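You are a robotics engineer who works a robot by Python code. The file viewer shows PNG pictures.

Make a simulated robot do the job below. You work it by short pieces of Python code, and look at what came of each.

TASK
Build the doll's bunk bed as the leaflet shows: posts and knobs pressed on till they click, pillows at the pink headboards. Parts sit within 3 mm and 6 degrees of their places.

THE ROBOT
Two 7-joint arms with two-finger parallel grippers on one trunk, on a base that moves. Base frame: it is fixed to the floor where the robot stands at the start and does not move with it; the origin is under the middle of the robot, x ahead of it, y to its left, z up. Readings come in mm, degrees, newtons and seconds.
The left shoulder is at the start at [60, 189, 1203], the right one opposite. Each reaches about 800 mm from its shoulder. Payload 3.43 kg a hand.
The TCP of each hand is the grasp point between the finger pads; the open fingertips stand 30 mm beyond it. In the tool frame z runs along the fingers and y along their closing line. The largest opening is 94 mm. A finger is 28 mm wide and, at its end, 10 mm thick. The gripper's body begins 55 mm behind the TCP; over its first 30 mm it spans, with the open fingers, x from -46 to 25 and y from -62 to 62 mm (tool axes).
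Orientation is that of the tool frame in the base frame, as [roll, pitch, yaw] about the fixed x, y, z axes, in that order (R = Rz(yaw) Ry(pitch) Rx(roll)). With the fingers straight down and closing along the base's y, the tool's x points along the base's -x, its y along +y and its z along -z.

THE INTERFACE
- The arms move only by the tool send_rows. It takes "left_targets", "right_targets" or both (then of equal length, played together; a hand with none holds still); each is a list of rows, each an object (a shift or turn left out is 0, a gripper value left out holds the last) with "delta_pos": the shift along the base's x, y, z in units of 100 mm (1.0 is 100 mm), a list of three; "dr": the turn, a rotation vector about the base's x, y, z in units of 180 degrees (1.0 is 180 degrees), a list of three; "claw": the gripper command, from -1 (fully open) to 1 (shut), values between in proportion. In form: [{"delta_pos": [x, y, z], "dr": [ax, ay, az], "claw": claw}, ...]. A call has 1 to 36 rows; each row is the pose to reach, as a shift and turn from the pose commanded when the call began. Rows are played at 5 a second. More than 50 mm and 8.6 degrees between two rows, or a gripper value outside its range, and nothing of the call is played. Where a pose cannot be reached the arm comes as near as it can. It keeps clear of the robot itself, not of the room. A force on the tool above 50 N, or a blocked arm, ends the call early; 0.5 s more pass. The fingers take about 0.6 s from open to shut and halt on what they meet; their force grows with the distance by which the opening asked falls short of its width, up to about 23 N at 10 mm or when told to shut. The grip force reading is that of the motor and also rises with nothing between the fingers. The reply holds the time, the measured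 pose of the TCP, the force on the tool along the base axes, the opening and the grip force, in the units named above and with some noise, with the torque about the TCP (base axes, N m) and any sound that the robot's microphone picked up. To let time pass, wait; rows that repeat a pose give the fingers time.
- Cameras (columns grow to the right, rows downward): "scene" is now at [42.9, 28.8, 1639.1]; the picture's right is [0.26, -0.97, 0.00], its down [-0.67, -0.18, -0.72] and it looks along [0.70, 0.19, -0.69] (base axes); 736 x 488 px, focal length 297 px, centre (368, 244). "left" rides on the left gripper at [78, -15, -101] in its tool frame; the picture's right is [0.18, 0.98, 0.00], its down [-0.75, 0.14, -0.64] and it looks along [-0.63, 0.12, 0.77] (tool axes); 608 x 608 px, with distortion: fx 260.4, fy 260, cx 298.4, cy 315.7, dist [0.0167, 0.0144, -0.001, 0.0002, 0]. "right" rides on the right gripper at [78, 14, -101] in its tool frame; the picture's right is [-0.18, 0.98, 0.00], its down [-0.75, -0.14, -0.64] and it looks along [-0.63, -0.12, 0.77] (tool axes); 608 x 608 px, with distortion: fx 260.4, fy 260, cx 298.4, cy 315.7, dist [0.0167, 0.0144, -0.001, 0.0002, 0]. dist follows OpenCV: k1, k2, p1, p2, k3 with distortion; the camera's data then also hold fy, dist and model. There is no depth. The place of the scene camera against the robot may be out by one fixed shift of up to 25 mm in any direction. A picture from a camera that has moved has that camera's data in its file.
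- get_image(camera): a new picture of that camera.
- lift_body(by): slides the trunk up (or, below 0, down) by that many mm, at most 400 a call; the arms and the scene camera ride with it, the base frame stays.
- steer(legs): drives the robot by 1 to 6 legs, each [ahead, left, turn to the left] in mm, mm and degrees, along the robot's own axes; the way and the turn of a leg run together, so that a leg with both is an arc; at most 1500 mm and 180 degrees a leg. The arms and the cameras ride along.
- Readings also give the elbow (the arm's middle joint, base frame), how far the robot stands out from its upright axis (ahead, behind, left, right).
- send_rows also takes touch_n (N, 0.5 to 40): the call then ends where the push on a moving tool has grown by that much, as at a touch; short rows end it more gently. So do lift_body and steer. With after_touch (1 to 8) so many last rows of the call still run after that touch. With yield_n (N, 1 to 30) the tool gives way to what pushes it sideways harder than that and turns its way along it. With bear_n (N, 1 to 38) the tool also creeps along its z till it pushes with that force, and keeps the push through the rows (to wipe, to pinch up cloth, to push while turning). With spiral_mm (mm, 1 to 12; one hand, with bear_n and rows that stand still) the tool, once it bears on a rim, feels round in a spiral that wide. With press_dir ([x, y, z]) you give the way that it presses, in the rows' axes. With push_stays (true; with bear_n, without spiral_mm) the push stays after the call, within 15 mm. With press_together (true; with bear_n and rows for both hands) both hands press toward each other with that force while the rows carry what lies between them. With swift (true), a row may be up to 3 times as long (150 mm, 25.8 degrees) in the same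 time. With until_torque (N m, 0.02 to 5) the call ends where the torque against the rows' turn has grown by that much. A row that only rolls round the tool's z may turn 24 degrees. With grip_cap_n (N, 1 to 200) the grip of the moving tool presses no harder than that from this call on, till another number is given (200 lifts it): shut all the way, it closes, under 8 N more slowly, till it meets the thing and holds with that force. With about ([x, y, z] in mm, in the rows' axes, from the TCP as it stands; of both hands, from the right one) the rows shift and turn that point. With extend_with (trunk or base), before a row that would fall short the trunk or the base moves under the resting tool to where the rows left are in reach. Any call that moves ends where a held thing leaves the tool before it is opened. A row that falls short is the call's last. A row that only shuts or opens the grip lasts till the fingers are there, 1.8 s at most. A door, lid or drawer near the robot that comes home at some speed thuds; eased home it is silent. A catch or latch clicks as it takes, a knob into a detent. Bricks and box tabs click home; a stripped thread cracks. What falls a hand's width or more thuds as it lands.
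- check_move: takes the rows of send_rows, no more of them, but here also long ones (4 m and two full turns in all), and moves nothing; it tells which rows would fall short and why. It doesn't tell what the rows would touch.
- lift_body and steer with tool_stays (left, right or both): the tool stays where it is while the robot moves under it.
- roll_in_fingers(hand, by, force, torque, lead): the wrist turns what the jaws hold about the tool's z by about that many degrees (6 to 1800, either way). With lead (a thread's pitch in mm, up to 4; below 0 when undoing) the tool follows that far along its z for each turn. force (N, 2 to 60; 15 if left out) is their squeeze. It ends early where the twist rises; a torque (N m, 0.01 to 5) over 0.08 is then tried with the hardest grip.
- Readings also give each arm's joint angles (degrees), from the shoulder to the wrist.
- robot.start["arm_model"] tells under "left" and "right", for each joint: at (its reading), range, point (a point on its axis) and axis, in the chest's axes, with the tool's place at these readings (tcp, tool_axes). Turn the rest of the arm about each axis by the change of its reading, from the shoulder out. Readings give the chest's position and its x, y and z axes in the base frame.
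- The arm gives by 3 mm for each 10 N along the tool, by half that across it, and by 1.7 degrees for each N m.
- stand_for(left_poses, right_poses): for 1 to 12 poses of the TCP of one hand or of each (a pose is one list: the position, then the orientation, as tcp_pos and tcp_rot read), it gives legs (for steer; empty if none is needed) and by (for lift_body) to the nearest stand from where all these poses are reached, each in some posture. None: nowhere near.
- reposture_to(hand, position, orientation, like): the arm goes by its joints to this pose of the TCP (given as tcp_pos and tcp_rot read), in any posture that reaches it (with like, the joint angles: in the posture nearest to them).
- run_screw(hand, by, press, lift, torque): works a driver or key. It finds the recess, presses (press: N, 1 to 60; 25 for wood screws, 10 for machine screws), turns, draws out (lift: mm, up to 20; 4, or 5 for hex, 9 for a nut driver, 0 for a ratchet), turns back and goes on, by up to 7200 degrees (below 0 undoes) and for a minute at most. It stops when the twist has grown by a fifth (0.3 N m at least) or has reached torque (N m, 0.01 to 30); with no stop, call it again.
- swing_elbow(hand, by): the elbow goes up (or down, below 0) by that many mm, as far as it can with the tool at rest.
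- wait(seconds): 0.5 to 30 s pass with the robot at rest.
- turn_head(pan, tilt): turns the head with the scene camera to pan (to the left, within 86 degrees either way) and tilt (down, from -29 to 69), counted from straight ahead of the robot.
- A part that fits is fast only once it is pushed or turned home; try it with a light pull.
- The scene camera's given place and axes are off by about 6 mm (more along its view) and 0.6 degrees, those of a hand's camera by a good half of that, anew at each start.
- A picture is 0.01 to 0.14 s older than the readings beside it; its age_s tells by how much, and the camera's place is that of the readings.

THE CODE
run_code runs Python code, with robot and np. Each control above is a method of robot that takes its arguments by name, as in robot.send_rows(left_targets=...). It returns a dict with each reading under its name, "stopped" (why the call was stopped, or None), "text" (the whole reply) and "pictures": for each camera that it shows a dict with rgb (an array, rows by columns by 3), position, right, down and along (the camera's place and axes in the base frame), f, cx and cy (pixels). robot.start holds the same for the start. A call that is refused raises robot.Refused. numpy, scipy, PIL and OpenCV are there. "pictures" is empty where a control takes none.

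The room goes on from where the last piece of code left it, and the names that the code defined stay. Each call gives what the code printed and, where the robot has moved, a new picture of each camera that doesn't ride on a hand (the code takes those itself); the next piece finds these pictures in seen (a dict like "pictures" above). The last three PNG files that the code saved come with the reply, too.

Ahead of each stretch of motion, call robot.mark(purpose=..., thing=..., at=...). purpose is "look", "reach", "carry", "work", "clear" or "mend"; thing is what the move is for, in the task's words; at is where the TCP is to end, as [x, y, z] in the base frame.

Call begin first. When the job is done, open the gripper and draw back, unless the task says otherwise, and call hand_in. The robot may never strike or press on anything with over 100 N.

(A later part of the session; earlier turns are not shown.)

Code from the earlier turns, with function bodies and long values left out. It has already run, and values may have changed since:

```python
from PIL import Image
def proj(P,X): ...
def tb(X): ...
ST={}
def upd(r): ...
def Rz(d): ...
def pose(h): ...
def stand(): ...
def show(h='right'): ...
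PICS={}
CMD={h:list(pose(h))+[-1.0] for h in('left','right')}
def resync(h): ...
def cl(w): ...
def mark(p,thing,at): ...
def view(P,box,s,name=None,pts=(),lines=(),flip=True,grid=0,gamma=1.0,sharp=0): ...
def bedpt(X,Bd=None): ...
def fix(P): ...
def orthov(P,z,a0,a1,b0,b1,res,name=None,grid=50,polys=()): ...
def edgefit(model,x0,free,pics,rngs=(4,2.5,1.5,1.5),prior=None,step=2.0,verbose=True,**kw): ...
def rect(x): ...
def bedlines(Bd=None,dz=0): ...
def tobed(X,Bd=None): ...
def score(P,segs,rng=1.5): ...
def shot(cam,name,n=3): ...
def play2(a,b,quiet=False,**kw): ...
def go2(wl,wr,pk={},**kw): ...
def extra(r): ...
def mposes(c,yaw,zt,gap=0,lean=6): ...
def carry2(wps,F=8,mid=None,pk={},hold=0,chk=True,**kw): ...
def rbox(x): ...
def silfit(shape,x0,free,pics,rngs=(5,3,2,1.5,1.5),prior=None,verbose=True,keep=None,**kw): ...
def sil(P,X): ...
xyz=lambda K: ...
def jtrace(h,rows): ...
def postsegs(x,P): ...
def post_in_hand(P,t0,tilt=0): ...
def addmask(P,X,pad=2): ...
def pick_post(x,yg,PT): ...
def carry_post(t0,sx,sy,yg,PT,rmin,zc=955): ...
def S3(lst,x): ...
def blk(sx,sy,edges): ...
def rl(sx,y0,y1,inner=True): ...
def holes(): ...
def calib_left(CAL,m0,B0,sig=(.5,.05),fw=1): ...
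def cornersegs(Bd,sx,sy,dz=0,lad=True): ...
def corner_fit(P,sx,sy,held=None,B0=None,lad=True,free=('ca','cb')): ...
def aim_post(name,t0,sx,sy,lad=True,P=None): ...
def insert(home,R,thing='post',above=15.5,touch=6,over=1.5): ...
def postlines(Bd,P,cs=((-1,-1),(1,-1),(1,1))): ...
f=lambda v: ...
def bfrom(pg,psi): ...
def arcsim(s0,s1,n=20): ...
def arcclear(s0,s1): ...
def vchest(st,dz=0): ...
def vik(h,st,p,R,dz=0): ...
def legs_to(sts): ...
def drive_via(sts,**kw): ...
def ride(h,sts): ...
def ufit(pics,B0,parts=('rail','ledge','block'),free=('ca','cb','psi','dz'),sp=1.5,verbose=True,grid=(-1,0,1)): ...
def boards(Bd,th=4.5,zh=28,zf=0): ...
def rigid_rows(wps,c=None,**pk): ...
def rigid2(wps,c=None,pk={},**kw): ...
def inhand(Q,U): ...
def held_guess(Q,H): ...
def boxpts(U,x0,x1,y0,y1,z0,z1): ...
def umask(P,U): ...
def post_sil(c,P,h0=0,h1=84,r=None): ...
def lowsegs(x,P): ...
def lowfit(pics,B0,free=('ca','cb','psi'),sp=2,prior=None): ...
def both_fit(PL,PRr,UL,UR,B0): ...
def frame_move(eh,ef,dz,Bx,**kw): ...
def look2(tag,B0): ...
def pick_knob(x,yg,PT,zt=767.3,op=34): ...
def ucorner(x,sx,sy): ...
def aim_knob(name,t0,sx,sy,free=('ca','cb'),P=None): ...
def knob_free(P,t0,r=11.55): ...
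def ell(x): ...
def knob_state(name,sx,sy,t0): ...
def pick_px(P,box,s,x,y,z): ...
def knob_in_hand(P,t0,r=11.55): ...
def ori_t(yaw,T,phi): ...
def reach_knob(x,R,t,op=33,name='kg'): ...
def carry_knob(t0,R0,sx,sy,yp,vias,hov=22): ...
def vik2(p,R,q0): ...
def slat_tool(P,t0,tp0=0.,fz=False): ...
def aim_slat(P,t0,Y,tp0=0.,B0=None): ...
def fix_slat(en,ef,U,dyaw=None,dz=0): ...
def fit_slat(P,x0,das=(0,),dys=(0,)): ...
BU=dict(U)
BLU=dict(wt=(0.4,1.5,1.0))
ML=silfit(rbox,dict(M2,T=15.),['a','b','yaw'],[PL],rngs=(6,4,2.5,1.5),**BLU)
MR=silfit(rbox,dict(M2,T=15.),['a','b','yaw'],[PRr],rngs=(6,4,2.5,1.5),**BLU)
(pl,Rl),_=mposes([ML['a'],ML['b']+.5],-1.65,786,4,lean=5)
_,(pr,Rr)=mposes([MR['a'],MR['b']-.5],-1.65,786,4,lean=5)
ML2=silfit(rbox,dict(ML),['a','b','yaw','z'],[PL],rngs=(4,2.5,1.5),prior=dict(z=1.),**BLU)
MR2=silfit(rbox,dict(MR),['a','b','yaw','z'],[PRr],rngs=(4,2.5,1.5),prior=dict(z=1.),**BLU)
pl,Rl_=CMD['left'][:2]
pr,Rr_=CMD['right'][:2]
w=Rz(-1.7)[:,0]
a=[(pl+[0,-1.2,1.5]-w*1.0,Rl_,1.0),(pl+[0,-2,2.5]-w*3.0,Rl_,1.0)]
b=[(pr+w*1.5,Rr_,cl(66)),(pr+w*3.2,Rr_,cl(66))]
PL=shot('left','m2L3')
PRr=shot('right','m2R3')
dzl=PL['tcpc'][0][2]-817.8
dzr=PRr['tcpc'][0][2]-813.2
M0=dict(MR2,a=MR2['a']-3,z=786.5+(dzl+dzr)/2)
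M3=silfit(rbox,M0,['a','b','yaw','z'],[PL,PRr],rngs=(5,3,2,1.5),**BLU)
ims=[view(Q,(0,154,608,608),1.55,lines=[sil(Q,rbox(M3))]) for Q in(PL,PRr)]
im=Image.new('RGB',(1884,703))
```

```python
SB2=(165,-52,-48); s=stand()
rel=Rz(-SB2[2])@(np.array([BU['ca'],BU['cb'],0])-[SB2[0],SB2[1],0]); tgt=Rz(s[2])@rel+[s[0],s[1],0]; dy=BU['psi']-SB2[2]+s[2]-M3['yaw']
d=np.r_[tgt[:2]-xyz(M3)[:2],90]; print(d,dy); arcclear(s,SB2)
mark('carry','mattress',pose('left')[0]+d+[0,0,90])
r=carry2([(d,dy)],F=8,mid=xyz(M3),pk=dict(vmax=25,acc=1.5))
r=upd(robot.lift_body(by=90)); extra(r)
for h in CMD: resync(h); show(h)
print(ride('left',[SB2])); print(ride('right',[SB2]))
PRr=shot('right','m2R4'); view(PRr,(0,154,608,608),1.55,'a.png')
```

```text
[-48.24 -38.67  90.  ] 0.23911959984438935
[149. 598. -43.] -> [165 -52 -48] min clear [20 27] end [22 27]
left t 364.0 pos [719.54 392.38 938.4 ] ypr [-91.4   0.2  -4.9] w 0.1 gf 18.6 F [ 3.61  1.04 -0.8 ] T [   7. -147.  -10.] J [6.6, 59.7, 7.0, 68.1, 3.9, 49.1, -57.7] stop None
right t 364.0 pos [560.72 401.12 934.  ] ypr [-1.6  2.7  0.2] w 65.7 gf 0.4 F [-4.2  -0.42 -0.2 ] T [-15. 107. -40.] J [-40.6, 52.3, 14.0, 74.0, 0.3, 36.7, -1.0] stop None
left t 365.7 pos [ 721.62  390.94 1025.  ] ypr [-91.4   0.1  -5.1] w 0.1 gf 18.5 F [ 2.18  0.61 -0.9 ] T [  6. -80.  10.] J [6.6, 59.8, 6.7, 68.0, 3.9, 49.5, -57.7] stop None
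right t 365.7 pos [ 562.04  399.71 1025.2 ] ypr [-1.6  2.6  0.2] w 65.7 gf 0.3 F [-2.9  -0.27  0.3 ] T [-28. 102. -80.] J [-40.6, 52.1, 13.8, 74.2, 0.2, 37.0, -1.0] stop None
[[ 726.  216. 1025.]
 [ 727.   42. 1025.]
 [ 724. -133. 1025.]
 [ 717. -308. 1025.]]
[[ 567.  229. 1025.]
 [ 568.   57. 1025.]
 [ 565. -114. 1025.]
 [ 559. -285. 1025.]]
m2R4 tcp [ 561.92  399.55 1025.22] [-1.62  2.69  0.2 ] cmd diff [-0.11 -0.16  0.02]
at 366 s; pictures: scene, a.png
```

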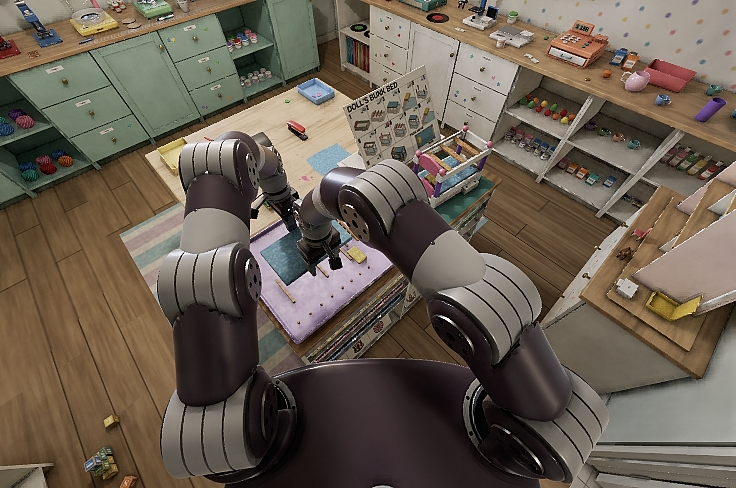

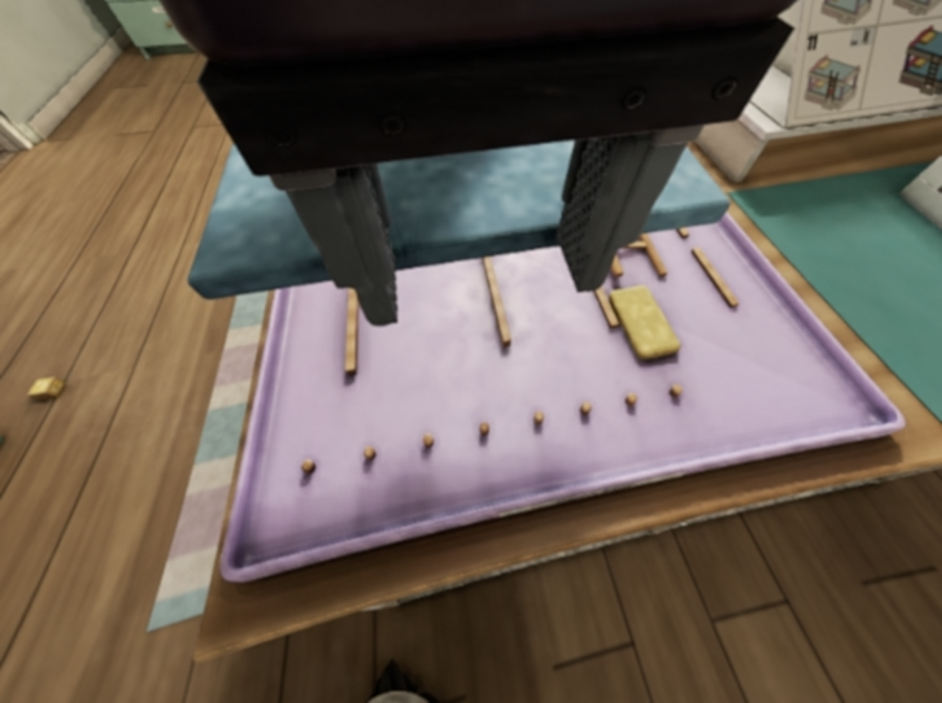

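```python
r=carry2([([0,0,0],0)],F=9,hold=2,chk=False)
if ST['left_ft_force'] and tb(ST['left_ft_force'])[0]>5:
    mark('carry','mattress',[717,-308,1025])
    r=drive_via([SB2]); show('left'); show('right')
PL=shot('left','m2L5'); PRr=shot('right','m2R5')
ims=[view(Q,(0,154,608,608),1.55,lines=bedlines(BU,BU['dz'])) for Q in(PL,PRr)]
im=Image.new('RGB',(1884,703)); im.paste(ims[0],(0,0)); im.paste(ims[1],(942,0)); im.save('a.png')
```

```text
left t 366.4 pos [ 718.74  391.65 1027.3 ] ypr [-91.5   0.3  -4.7] w 0.1 gf 17.9 F [7.23 0.74 0.4 ] T [ -14. -237.  -10.] J [6.5, 59.1, 7.0, 68.8, 3.8, 48.7, -57.5] stop None
right t 366.4 pos [ 561.86  399.8  1024.8 ] ypr [-1.6  2.4  0. ] w 65.7 gf 0.4 F [-7.88  0.24  0.  ] T [ -12.  206. -150.] J [-40.6, 52.5, 13.6, 73.8, 0.2, 37.5, -0.9] stop None
stand [167.17 -40.5  -48.4 ] t 370.5 None
left t 370.5 pos [ 717.41 -302.21 1028.6 ] ypr [-96.6   0.2  -4.5] w 0.1 gf 18.3 F [ 8.32 -0.23  0.5 ] T [   8. -259.   40.] J [6.4, 59.1, 7.0, 68.8, 3.7, 48.6, -57.4] stop None
right t 370.5 pos [ 562.02 -280.8  1024.7 ] ypr [-6.9  2.3  0.1] w 65.7 gf 0.1 F [-9.    0.67 -1.1 ] T [  19.  202. -100.] J [-40.6, 52.5, 13.5, 73.7, 0.2, 37.8, -0.9] stop None
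m2L5 tcp [ 716.98 -301.88 1028.03] [-96.59   0.16  -4.56] cmd diff [-0.43  0.33 -0.57]
m2R5 tcp [ 561.2  -280.44 1024.74] [-6.93  2.34  0.09] cmd diff [-0.82  0.37  0.04]
at 370 s; pictures: scene, a.png
```

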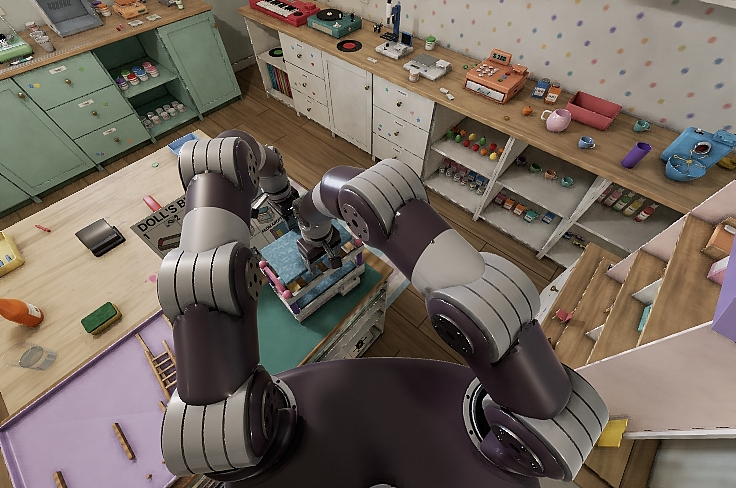

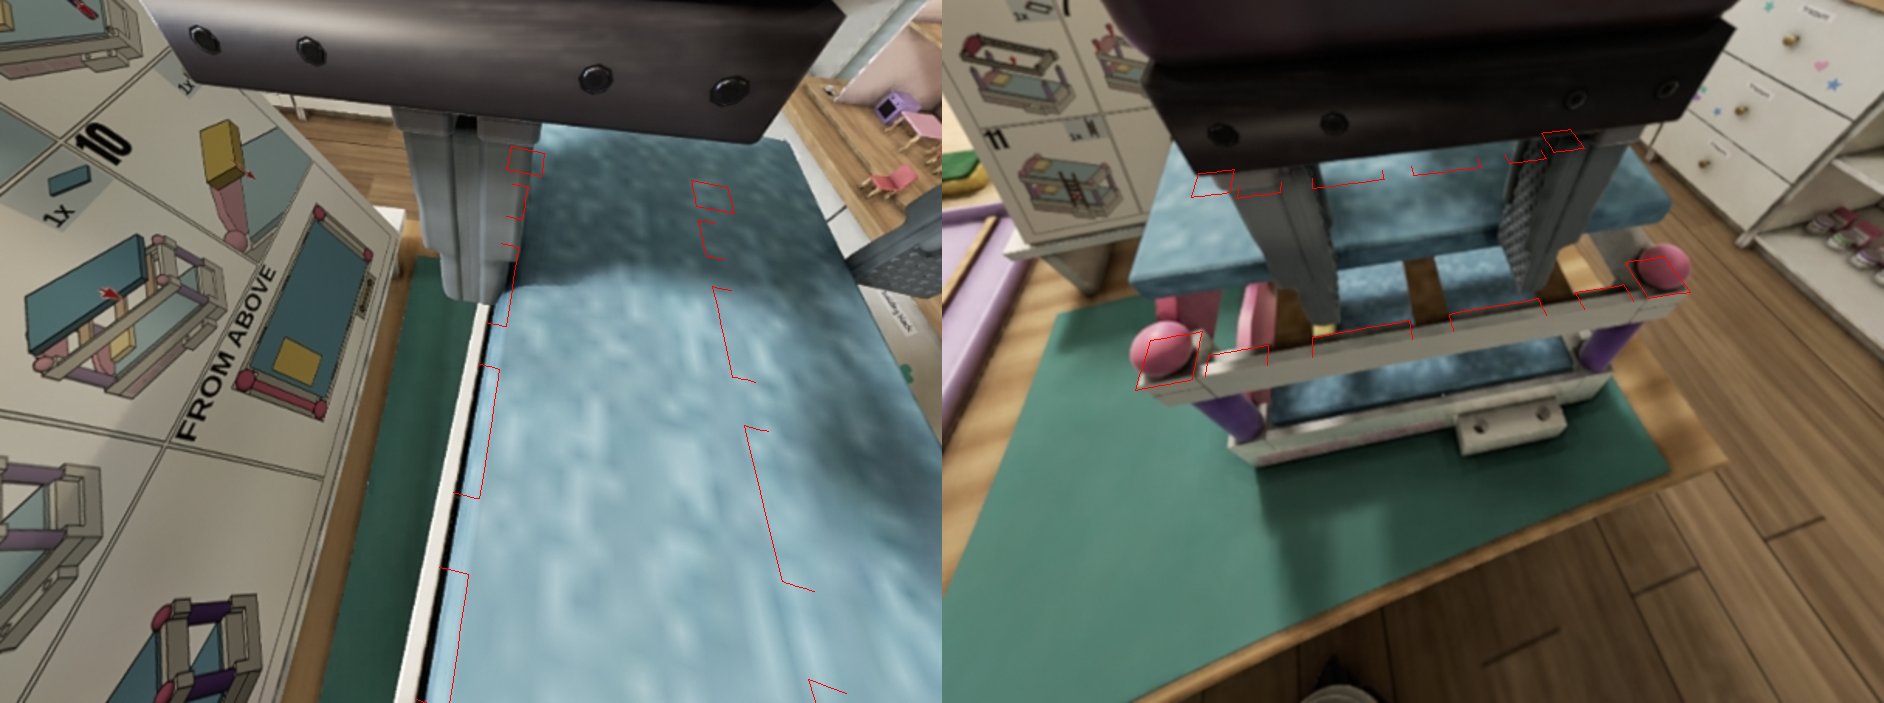

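```python
def sph_segs(c,P,r=11.6,n=20):
    d=c-P['position']; L=np.linalg.norm(d); d=d/L; e1=np.cross(d,[0,0,1.]); e1/=np.linalg.norm(e1); e2=np.cross(d,e1)
    cc=c-d*r*r/L; rr=r*np.sqrt(1-(r/L)**2); t=np.linspace(0,2*np.pi,n+1); X=[cc+rr*(np.cos(a)*e1+np.sin(a)*e2) for a in t]
    return [(X[k],X[k+1]) for k in range(n)]
def topsegs(x,P):
    if P['cam']=='left': return S3(rl(1,-60,112),x)
    S=S3(rl(-1,-112,112)+[((-75,y,x['zt']-30),(-75,y+56,x['zt']-30)) for y in(-112,-56,0,56)],x)
    for sy in(-1,1): S+=sph_segs(bedpt([-63,sy*128,x['zt']+x['dz']+11],x),P)
    return S
def mat_vs_bed(PL,PRr,M0,B0):
    M=silfit(rbox,M0,['a','b','yaw','z'],[PL,PRr],rngs=(5,3,2,1.5),**BLU)
    Qs=[addmask(Q,rbox(M),1) for Q in(PL,PRr)]; res=[]
    for da,db in[(0,0),(1.5,1.5),(-1.5,1.5),(1.5,-1.5),(-1.5,-1.5)]:
        x=edgefit(lambda x,i:topsegs(x,Qs[i]),dict(B0,ca=B0['ca']+da,cb=B0['cb']+db),['ca','cb','psi','dz'],Qs,rngs=(3,2,1.3),step=1.5,verbose=False,prior=dict(dz=1.))
        res.append((sum(score(Q,topsegs(x,Q)) for Q in Qs),x))
    res.sort(key=lambda t:-t[0]); Bx=res[0][1]; print([round(r[0]) for r in res],{k:round(Bx[k],2) for k in('ca','cb','psi','dz')})
    e=tobed(xyz(M),Bx); e[2]-=Bx['zr']+Bx['dz']; print('mattress in bed',e,'yaw',round(M['yaw']-Bx['psi'],2))
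    ims=[view(Q,box,s,lines=[sil(Q,rbox(M))]+[list(t) for t in topsegs(Bx,Q)]) for Q,box,s in((PL,(220,220,608,608),2.0),(PRr,(60,220,560,520),2.3))]
    im=Image.new('RGB',(ims[0].width+ims[1].width,776)); im.paste(ims[0],(0,0)); im.paste(ims[1],(ims[0].width,0)); im.save('a.png')
    return M,Bx,e
pl,pr=PL['tcpc'][0],PRr['tcpc'][0]
c=(pl+pr)/2+Rz(-7.3)@[1.7,-0.85,-29.8]
M5,B5,e=mat_vs_bed(PL,PRr,dict(M3,a=c[0],b=c[1],z=c[2],yaw=-7.3),BU)
```

```text
{'a': 641.02, 'b': -291.93, 'yaw': -7.02, 'z': 992.48} n 115 med 0.22
[466, 464, 464, 464, 358] {'ca': 638.49, 'cb': -298.08, 'psi': -7.15, 'dz': 117.37}
mattress in bed [ 1.74  6.42 57.61] yaw 0.13
at 370 s; pictures: a.png
```

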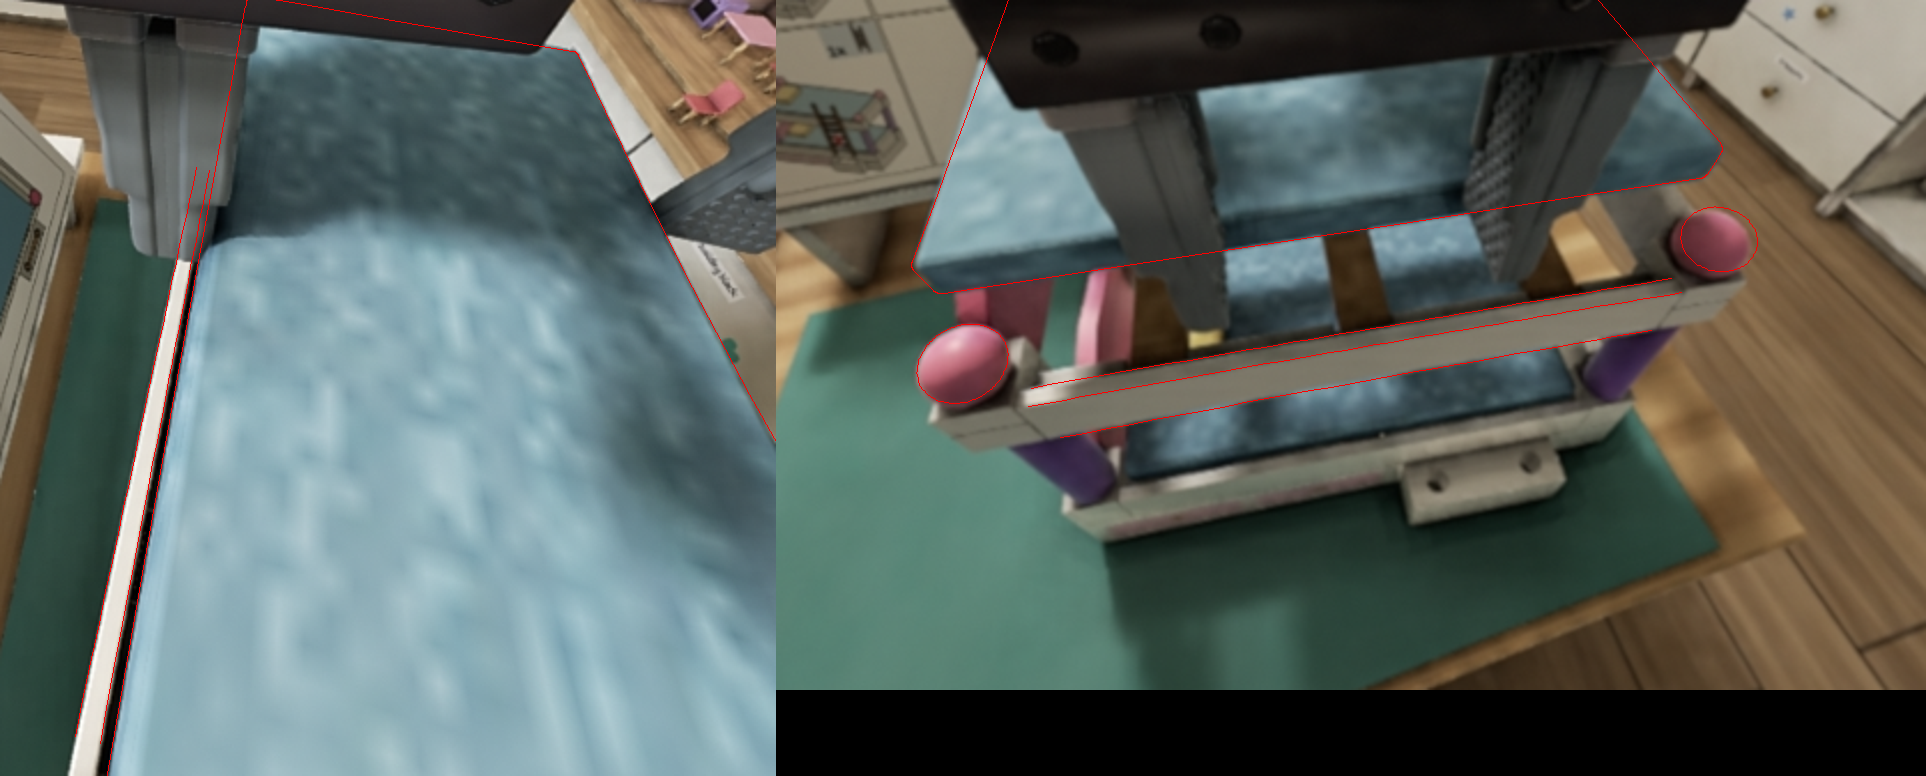

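```python
d=Rz(-7.1)@np.array([-1.7,-5.3,0])
mark('carry','mattress',pose('left')[0]+d-[0,0,52])
r=carry2([(d+[0,0,-10],0),(d+[0,0,-40],0)],F=9,mid=xyz(M5),pk=dict(vmax=14,acc=1,blend=6))
PL=shot('left','m2L6'); PRr=shot('right','m2R6')
c=xyz(M5)+((PL['tcpc'][0]+PRr['tcpc'][0])-(pl+pr))/2
M6,B6,e=mat_vs_bed(PL,PRr,dict(M5,a=c[0],b=c[1],z=c[2]),dict(BU,dz=115.7))
```

```text
left t 371.7 pos [ 713.34 -307.68  988.3 ] ypr [-96.6   0.3  -4.5] w 0.1 gf 18.4 F [ 7.88 -0.69  0.6 ] T [ -82. -216.  -40.] J [5.9, 64.3, 7.7, 65.4, 4.0, 46.0, -57.2] stop None
right t 371.7 pos [ 557.79 -284.76  984.3 ] ypr [-6.9  2.2  0.1] w 65.7 gf 0.1 F [-8.23 -0.03 -0.3 ] T [  77.  207. -110.] J [-39.9, 57.5, 14.7, 71.1, 0.4, 34.3, -1.7] stop None
m2L6 tcp [ 713.73 -307.21  988.03] [-96.57   0.28  -4.53] cmd diff [ 0.39  0.47 -0.27]
m2R6 tcp [ 557.39 -284.64  984.09] [-6.92  2.23  0.15] cmd diff [-0.4   0.12 -0.21]
{'a': 637.74, 'b': -296.86, 'yaw': -7.13, 'z': 950.84} n 104 med 0.13
[369, 369, 368, 368, 368] {'ca': 638.31, 'cb': -296.45, 'psi': -7.11, 'dz': 115.45}
mattress in bed [-0.51 -0.47 17.89] yaw -0.01
at 372 s; pictures: scene, a.png
```

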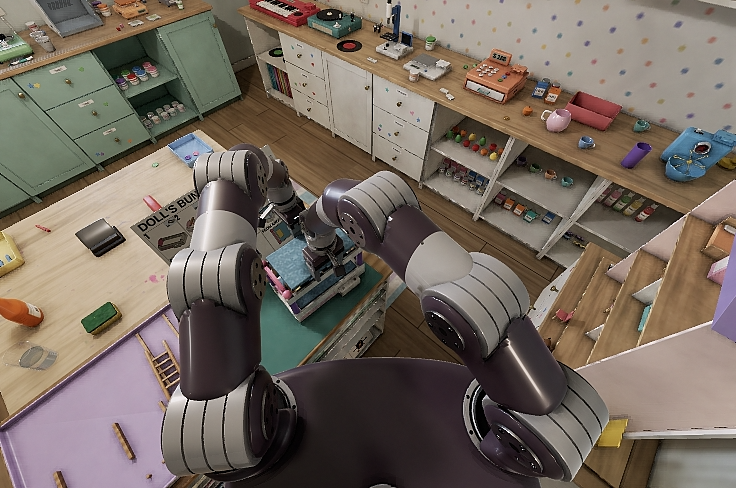

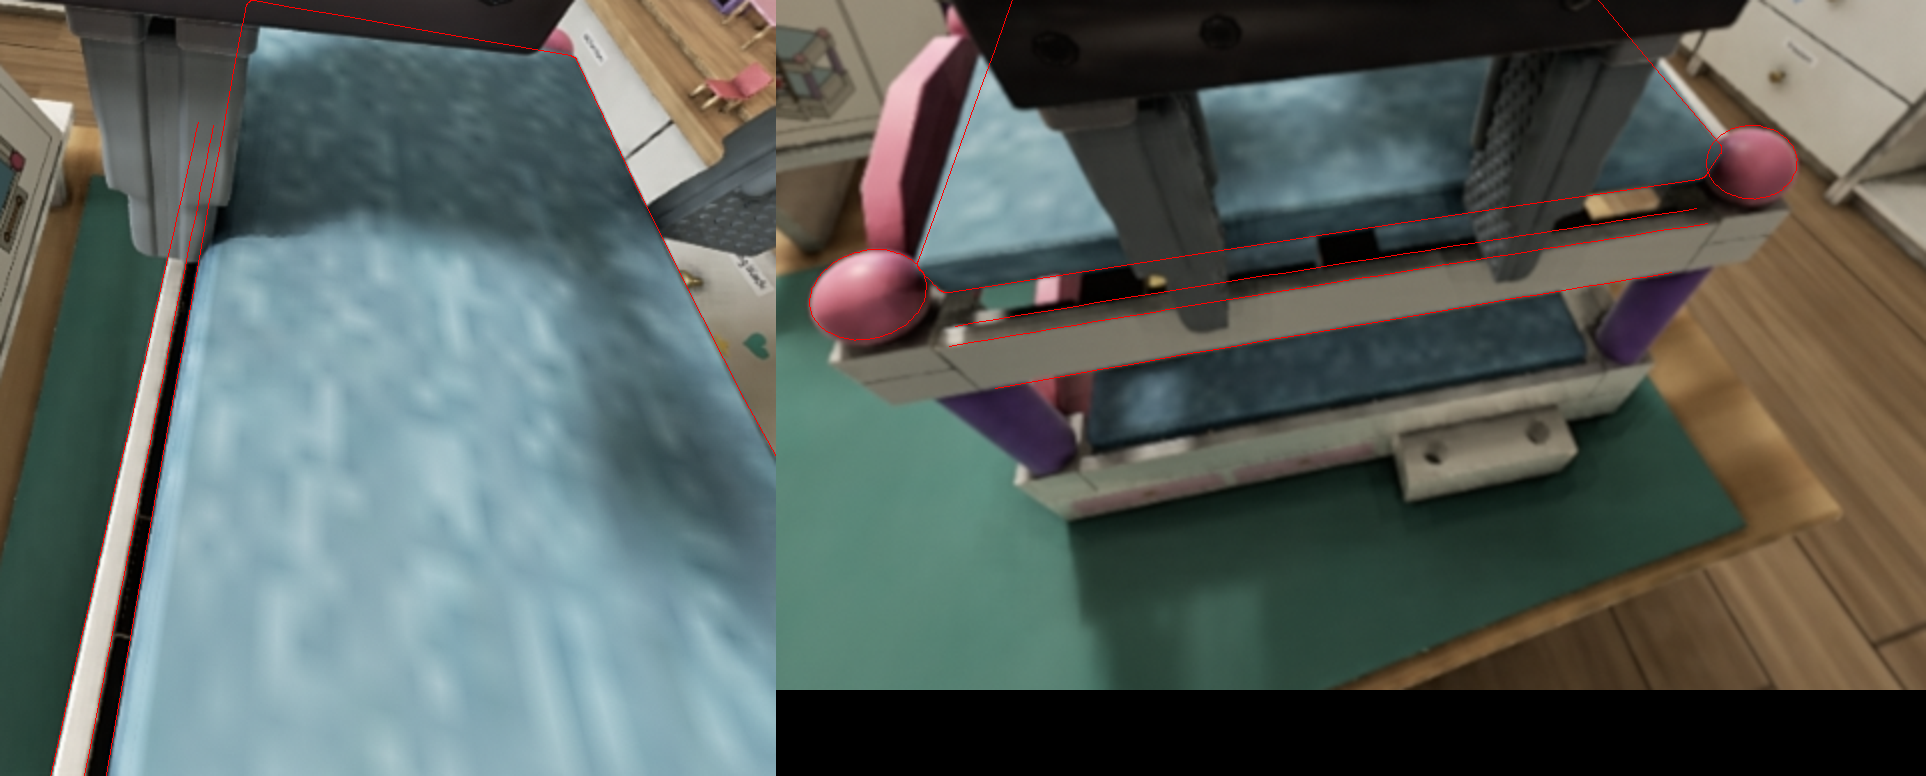

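```python
d=Rz(-7.1)@np.array([0.5,0.4,0])
r=carry2([(d+[0,0,-18],0)],F=9,mid=xyz(M6),pk=dict(vmax=7,acc=1))
PL=shot('left','m2L7'); PRr=shot('right','m2R7')
M7,B7,e=mat_vs_bed(PL,PRr,dict(M6,a=M6['a']+d[0],b=M6['b']+d[1],z=M6['z']-18.5),B6)
```

```text
left t 373.0 pos [ 713.64 -306.83  969.8 ] ypr [-96.6   0.4  -4.5] w 0.1 gf 17.7 F [10.16 -0.34 -0.5 ] T [ -58. -283.  -30.] J [5.9, 66.8, 8.1, 63.9, 4.1, 44.6, -57.3] stop None
right t 373.0 pos [ 557.82 -283.55  967.1 ] ypr [-7.   2.2  0.3] w 65.7 gf 0.1 F [-9.45  0.66 -0.4 ] T [  27.  264. -130.] J [-40.0, 60.2, 14.9, 69.3, 0.4, 33.3, -1.5] stop None
m2L7 tcp [ 713.81 -306.71  969.79] [-96.58   0.39  -4.51] cmd diff [ 0.18  0.11 -0.01]
m2R7 tcp [ 557.57 -283.6   967.13] [-7.06  2.22  0.27] cmd diff [-0.25 -0.05  0.03]
{'a': 638.52, 'b': -295.67, 'yaw': -7.42, 'z': 934.05} n 102 med 0.11
[265, 264, 263, 262, 183] {'ca': 637.97, 'cb': -296.33, 'psi': -7.16, 'dz': 116.48}
mattress in bed [0.46 0.73 0.07] yaw -0.26
at 373 s; pictures: scene, a.png
```

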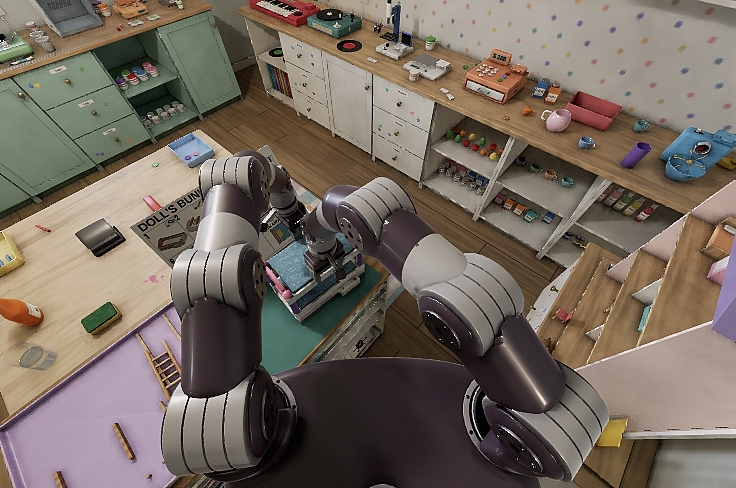

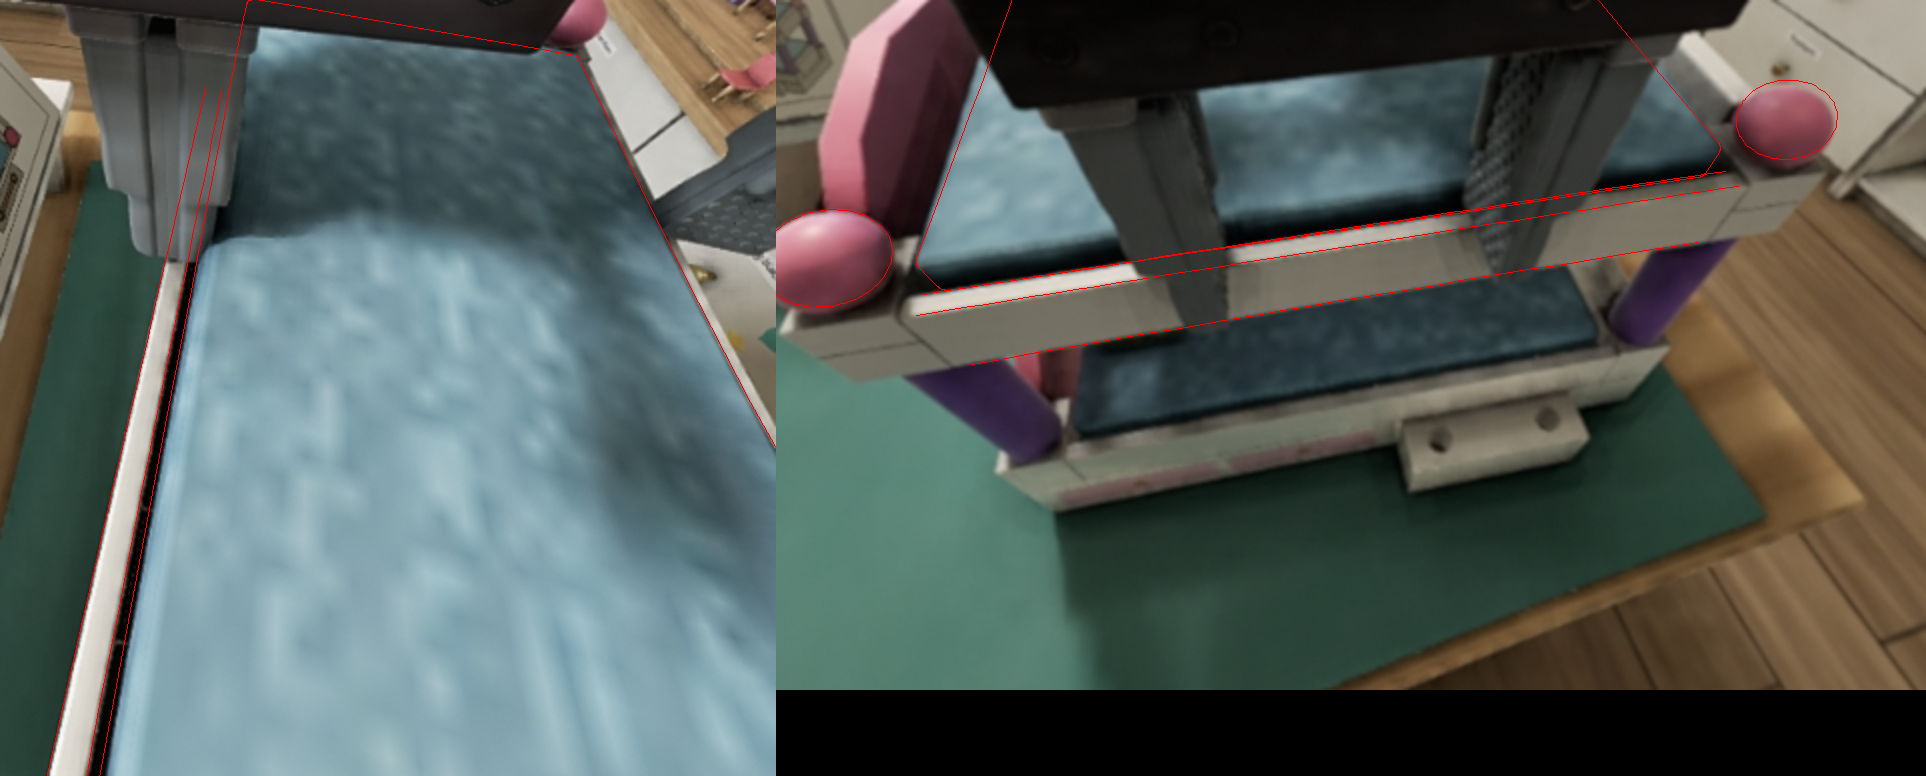

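```python
w=Rz(-7.1)[:,0]; pl,Rl_=CMD['left'][:2]; pr,Rr_=CMD['right'][:2]
mark('clear','mattress',pl+w*8+[0,0,55])
r=play2([(pl+w*s+[0,0,z],Rl_,1.0) for s,z in((3,0),(6,0),(8,1),(9,12),(9,35),(9,55))],[(pr-w*s+[0,0,z],Rr_,cl(66)) for s,z in((3,0),(6,0),(8,1),(9,12),(9,35),(9,55))])
PL=shot('left','m2L8'); PRr=shot('right','m2R8')
def mat_check(pics,B0,dzm=-10.8+7.5):
    def topm(x,i):
        c=rect(dict(x,L=128.,W=221.)); return [(c[k]+(c[(k+1)%4]-c[k])*j/3,c[k]+(c[(k+1)%4]-c[k])*(j+1)/3) for k in range(4) for j in range(3)]
    c=bedpt([0,0,B0['zr']+B0['dz']+dzm],B0)
    return silfit(rbox,dict(M7,a=c[0],b=c[1],z=c[2],yaw=B0['psi']),['a','b','yaw'],pics,rngs=(3,2,1.5),keep=lambda ip,Xs,x:Xs[:,2]>x['z']+2,**BLU)
B8=ufit([PL,PRr],B7,parts=('rail',),free=('ca','psi'))
M8=mat_check([PL,PRr],B8); print(tobed(xyz(M8),B8),M8['yaw']-B8['psi'])
ims=[view(Q,box,s) for Q,box,s in((PL,(220,200,608,608),2.0),(PRr,(60,200,560,520),2.3))]
im=Image.new('RGB',(ims[0].width+ims[1].width,816)); im.paste(ims[0],(0,0)); im.paste(ims[1],(ims[0].width,0)); im.save('a.png')
```

```text
left t 374.7 pos [ 721.08 -307.97 1025.2 ] ypr [-96.7   0.2  -5.1] w 0.1 gf 18.3 F [-0.49 -0.32 -0.3 ] T [-18.  31.   0.] J [6.4, 61.5, 6.3, 65.2, 4.0, 51.0, -57.4] stop None
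right t 374.7 pos [ 551.58 -285.21 1025.7 ] ypr [-6.8  3.   0.2] w 66.0 gf 0.1 F [-0.45  0.22 -0.2 ] T [31. 18. 20.] J [-39.7, 50.4, 15.2, 75.9, 0.4, 35.3, -2.1] stop None
m2L8 tcp [ 720.96 -307.96 1024.72] [-96.69   0.21  -5.11] cmd diff [-1.61 -0.02 -0.08]
m2R8 tcp [ 551.3  -285.4  1025.59] [-6.81  3.06  0.21] cmd diff [ 2.42 -2.96  3.49]
[178, 177, 176, 176, 175, 175, 175, 174, 172] {'ca': 637.83, 'psi': -7.35}
{'a': 637.55, 'b': -297.13, 'yaw': -7.54} n 81 med 0.12
[ -0.37   0.67 930.68] -0.18386500190999744
at 375 s; pictures: scene, a.png
```

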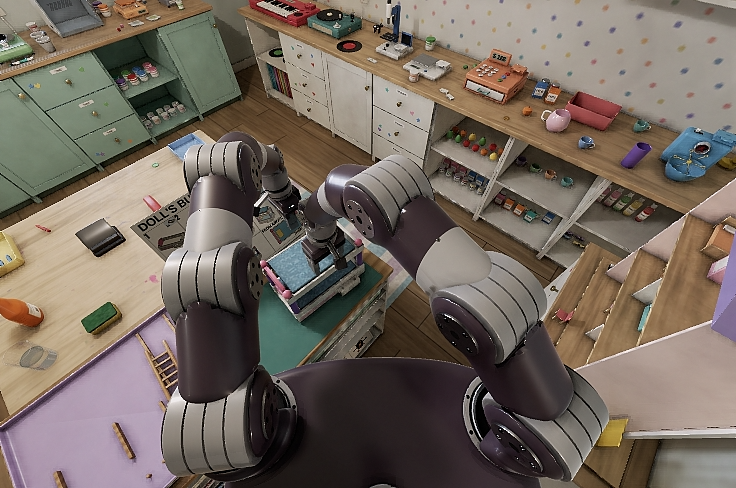

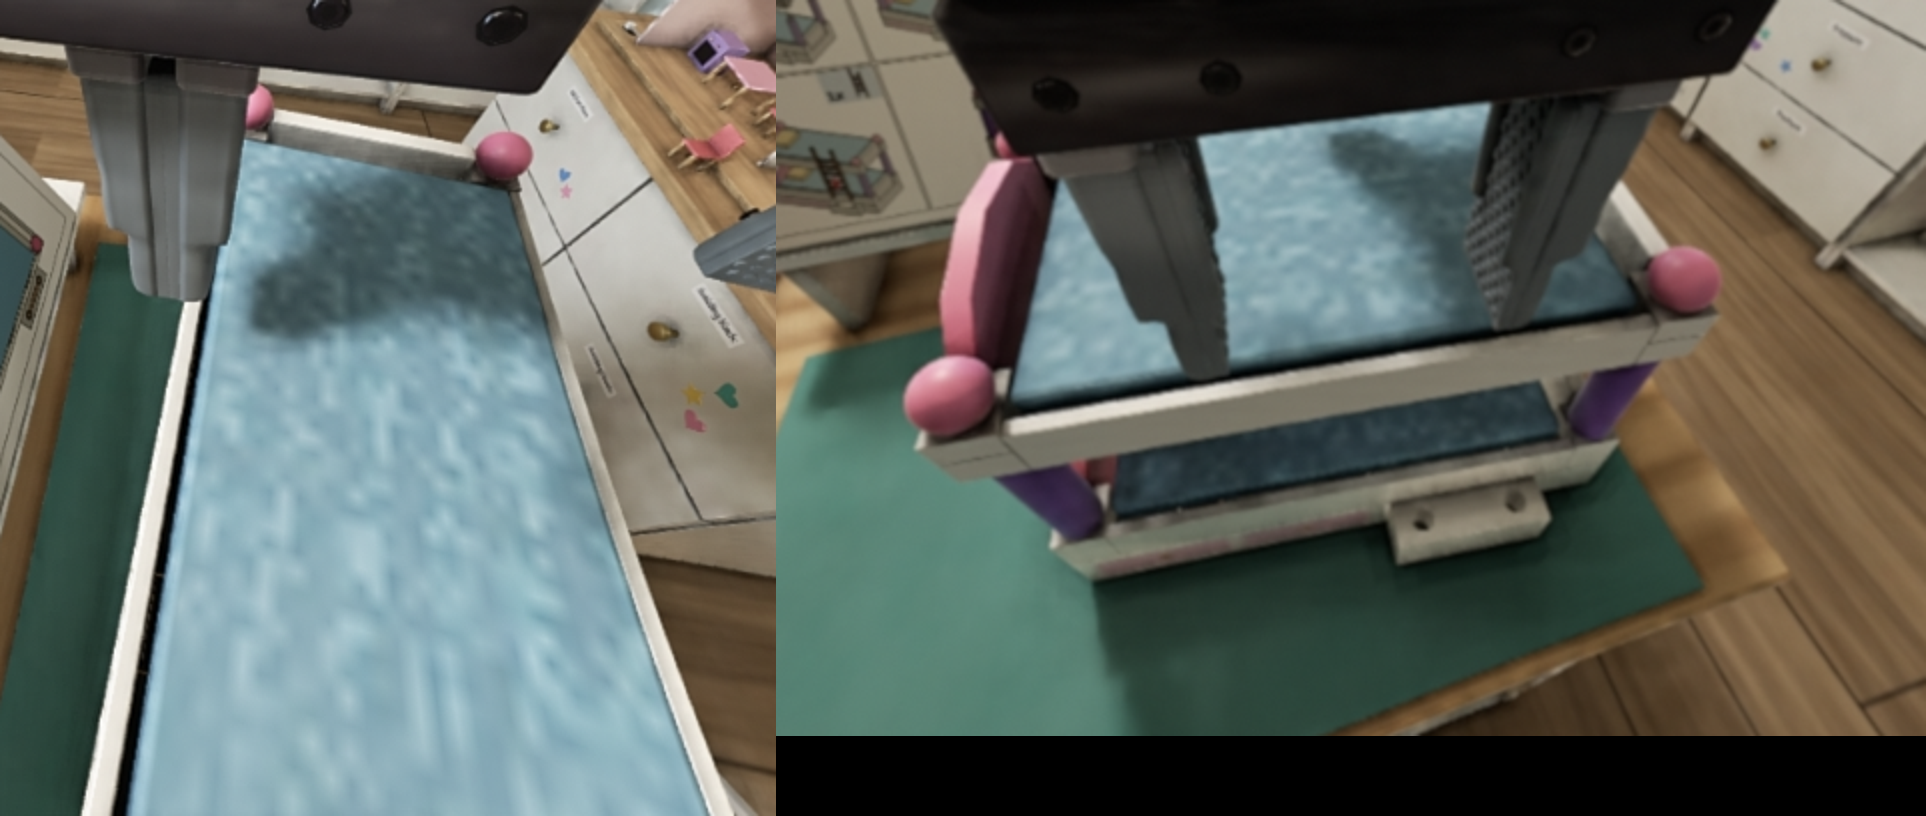

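```python
import inspect
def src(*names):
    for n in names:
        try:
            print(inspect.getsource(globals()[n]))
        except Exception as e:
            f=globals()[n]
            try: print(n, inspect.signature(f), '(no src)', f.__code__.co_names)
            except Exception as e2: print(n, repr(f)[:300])
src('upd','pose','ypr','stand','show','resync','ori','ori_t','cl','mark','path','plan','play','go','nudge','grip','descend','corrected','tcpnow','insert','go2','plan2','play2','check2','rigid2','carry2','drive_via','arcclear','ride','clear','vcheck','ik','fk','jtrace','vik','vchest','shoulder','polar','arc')
```

```text
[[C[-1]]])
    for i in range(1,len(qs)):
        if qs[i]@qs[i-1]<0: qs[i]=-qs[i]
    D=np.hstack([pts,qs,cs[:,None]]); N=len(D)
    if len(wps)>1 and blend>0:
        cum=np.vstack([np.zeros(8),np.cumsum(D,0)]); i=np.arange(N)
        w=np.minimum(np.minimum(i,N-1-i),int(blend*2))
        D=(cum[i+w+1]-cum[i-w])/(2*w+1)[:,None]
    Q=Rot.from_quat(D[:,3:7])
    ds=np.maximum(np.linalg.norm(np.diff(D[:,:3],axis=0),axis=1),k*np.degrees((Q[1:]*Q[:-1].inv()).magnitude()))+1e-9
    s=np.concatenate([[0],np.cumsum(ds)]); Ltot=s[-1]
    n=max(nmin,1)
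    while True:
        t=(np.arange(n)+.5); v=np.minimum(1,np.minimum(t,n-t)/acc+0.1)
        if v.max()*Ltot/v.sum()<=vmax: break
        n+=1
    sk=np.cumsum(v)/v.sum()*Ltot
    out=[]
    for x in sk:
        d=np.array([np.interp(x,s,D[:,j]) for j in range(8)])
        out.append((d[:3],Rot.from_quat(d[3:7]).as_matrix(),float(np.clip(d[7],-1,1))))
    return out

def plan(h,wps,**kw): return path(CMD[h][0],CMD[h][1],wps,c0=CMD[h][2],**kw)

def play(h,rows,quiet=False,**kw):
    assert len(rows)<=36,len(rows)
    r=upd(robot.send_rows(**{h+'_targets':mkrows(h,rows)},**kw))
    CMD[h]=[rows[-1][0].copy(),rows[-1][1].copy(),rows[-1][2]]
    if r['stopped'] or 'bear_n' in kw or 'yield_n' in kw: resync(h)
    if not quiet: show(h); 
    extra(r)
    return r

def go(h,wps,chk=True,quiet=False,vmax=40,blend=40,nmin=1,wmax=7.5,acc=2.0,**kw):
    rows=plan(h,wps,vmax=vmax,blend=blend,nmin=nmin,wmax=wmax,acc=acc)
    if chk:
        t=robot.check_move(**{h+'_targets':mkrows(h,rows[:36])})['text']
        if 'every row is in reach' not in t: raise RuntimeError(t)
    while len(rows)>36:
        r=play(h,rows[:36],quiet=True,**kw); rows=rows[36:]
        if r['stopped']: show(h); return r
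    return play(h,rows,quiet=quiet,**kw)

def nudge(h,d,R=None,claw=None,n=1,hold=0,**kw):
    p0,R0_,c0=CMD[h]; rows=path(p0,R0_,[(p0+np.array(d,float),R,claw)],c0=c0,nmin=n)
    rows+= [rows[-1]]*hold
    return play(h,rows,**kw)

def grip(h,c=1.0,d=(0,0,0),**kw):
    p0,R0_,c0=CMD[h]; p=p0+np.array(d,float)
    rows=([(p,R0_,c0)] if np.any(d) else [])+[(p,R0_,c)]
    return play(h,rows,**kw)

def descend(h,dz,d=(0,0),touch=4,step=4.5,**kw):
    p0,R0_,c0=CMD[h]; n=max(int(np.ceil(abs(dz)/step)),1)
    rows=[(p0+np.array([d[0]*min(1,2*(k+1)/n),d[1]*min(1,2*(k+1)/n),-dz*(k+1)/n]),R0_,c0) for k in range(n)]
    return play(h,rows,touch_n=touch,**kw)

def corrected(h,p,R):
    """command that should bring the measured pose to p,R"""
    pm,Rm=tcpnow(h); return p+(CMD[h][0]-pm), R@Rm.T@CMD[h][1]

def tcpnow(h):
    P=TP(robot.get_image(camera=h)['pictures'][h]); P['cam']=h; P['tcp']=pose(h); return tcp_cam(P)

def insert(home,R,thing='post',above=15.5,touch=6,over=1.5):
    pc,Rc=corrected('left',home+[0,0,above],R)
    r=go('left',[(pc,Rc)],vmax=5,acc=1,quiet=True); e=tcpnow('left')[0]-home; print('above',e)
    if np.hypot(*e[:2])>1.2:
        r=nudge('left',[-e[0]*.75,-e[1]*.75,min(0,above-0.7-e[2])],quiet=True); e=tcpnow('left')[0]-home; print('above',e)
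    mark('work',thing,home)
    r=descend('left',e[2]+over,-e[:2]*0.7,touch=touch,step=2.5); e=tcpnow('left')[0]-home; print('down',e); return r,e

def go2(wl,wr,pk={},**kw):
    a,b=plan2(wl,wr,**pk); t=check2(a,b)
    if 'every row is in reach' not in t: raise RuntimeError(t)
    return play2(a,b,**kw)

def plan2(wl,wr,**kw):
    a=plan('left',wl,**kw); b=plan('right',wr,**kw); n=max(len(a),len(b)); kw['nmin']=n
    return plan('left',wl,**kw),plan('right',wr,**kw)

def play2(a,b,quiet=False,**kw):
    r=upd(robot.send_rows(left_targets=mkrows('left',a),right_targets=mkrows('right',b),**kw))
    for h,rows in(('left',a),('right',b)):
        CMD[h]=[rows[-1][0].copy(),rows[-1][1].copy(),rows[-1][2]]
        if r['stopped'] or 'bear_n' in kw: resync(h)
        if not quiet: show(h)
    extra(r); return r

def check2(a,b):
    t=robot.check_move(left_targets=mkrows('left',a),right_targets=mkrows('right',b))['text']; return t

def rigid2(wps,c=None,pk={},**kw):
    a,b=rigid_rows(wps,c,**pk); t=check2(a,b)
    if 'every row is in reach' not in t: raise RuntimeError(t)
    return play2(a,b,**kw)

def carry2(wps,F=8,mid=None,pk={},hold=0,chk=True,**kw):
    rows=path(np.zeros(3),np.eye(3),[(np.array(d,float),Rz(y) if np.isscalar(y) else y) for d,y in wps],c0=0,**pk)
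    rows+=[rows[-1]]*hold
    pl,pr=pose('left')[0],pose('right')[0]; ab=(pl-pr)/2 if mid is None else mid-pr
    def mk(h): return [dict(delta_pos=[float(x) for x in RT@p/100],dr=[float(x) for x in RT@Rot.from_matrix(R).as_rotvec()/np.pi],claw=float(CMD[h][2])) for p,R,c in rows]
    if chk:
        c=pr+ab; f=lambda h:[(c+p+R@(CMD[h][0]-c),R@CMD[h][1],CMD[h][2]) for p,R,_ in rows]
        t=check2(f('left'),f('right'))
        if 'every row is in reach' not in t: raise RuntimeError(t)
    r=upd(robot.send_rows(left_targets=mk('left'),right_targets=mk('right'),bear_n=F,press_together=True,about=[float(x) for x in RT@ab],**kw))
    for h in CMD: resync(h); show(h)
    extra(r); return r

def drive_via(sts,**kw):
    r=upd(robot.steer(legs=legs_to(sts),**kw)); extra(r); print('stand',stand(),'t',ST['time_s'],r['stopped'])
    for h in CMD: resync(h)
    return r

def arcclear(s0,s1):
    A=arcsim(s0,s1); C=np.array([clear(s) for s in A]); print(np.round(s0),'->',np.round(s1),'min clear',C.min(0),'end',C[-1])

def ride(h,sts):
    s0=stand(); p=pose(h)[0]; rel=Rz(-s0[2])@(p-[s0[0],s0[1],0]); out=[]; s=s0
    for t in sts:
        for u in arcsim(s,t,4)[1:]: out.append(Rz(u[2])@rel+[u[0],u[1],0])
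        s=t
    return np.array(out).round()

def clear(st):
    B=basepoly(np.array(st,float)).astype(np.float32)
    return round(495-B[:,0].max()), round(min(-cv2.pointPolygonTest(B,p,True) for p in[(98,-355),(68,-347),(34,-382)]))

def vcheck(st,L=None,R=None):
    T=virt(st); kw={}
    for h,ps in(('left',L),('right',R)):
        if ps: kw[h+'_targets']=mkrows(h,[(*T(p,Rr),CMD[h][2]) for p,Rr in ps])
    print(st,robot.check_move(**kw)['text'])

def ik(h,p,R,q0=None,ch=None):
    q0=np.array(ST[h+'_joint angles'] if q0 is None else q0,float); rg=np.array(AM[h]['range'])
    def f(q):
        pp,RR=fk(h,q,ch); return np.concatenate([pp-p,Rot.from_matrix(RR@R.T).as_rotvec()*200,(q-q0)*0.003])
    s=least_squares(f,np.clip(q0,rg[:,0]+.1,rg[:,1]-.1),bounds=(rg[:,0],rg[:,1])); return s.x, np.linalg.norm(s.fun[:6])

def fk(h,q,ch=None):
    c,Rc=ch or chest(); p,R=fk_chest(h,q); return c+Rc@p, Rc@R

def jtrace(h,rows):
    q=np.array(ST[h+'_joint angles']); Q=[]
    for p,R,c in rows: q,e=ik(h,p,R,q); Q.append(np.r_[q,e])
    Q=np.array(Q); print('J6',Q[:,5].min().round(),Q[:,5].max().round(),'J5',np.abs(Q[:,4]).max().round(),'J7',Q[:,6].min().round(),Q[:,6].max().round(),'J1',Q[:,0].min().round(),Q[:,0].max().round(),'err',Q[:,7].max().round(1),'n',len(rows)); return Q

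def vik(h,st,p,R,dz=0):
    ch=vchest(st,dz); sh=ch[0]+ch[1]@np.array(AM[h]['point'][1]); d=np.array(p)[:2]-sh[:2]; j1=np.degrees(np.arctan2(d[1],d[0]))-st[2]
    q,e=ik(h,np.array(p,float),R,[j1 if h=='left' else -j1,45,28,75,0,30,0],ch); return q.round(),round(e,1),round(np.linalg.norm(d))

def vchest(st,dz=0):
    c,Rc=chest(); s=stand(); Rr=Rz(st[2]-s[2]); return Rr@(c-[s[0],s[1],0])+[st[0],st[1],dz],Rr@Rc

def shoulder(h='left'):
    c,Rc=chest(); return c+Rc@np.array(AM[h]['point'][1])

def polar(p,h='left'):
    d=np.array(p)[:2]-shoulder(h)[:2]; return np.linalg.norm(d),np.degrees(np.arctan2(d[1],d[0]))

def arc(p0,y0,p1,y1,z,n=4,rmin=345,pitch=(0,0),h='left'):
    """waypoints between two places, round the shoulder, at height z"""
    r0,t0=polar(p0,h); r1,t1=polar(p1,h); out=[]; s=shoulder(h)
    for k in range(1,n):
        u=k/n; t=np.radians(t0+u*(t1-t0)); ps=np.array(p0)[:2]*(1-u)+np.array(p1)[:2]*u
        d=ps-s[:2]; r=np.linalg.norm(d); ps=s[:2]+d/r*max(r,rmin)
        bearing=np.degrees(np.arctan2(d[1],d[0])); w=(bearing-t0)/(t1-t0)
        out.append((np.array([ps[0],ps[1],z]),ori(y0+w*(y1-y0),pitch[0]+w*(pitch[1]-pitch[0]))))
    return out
at 375 s; pictures: none, as the robot has not moved
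```

```python
S=shot('scene','sc10')
Image.fromarray(S['rgb']).resize((1472,976),Image.BICUBIC).save('sc.png')
for n in ['k2h','k2g','k3h','k3g','k4h','sEh','sCh','sCd','ufR','ufR4']:
    P=PICS[n]; print(n,P['position'].round(),P['along'].round(2), proj(fix(P),[765,200,772]).round())
ims=[orthov(fix(PICS[n]),772,580,900,100,320,0.55) for n in ['k2h','k3h','k4h']]
W=sum(i.width for i in ims); im=Image.new('RGB',(W,ims[0].height)); x=0
for i in ims: im.paste(i,(x,0)); x+=i.width
im.save('a.png')
ims=[orthov(fix(PICS[n]),772,580,900,100,320,0.55) for n in ['sEh','sCh','ufR4']]
im=Image.new('RGB',(W,ims[0].height)); x=0
for i in ims: im.paste(i,(x,0)); x+=i.width
im.save('b.png')
```

```text
k2h [664. 220. 944.] [ 0.49  0.42 -0.76] [175. 225.]
k2g [671. 226. 901.] [ 0.49  0.41 -0.77] [138. 246.]
k3h [862. 152. 949.] [ 0.07  0.68 -0.73] [507. 192.]
k3g [870. 153. 898.] [ 0.07  0.68 -0.73] [581. 237.]
k4h [803. 140. 925.] [ 0.8   0.18 -0.57] [ 744. -541.]
sEh [767.  92. 942.] [ 0.68  0.1  -0.72] [530.  99.]
sCh [546. 201. 959.] [-0.1   0.48 -0.87] [-220.   52.]
sCd [558. 198. 921.] [-0.11  0.47 -0.87] [-466.  -11.]
ufR [743. 302. 965.] [ 0.75 -0.14 -0.64] [129. 118.]
ufR4 [760. 290. 907.] [ 0.75 -0.14 -0.65] [ 70. 105.]
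at 375 s; pictures: sc.png, a.png, b.png
```

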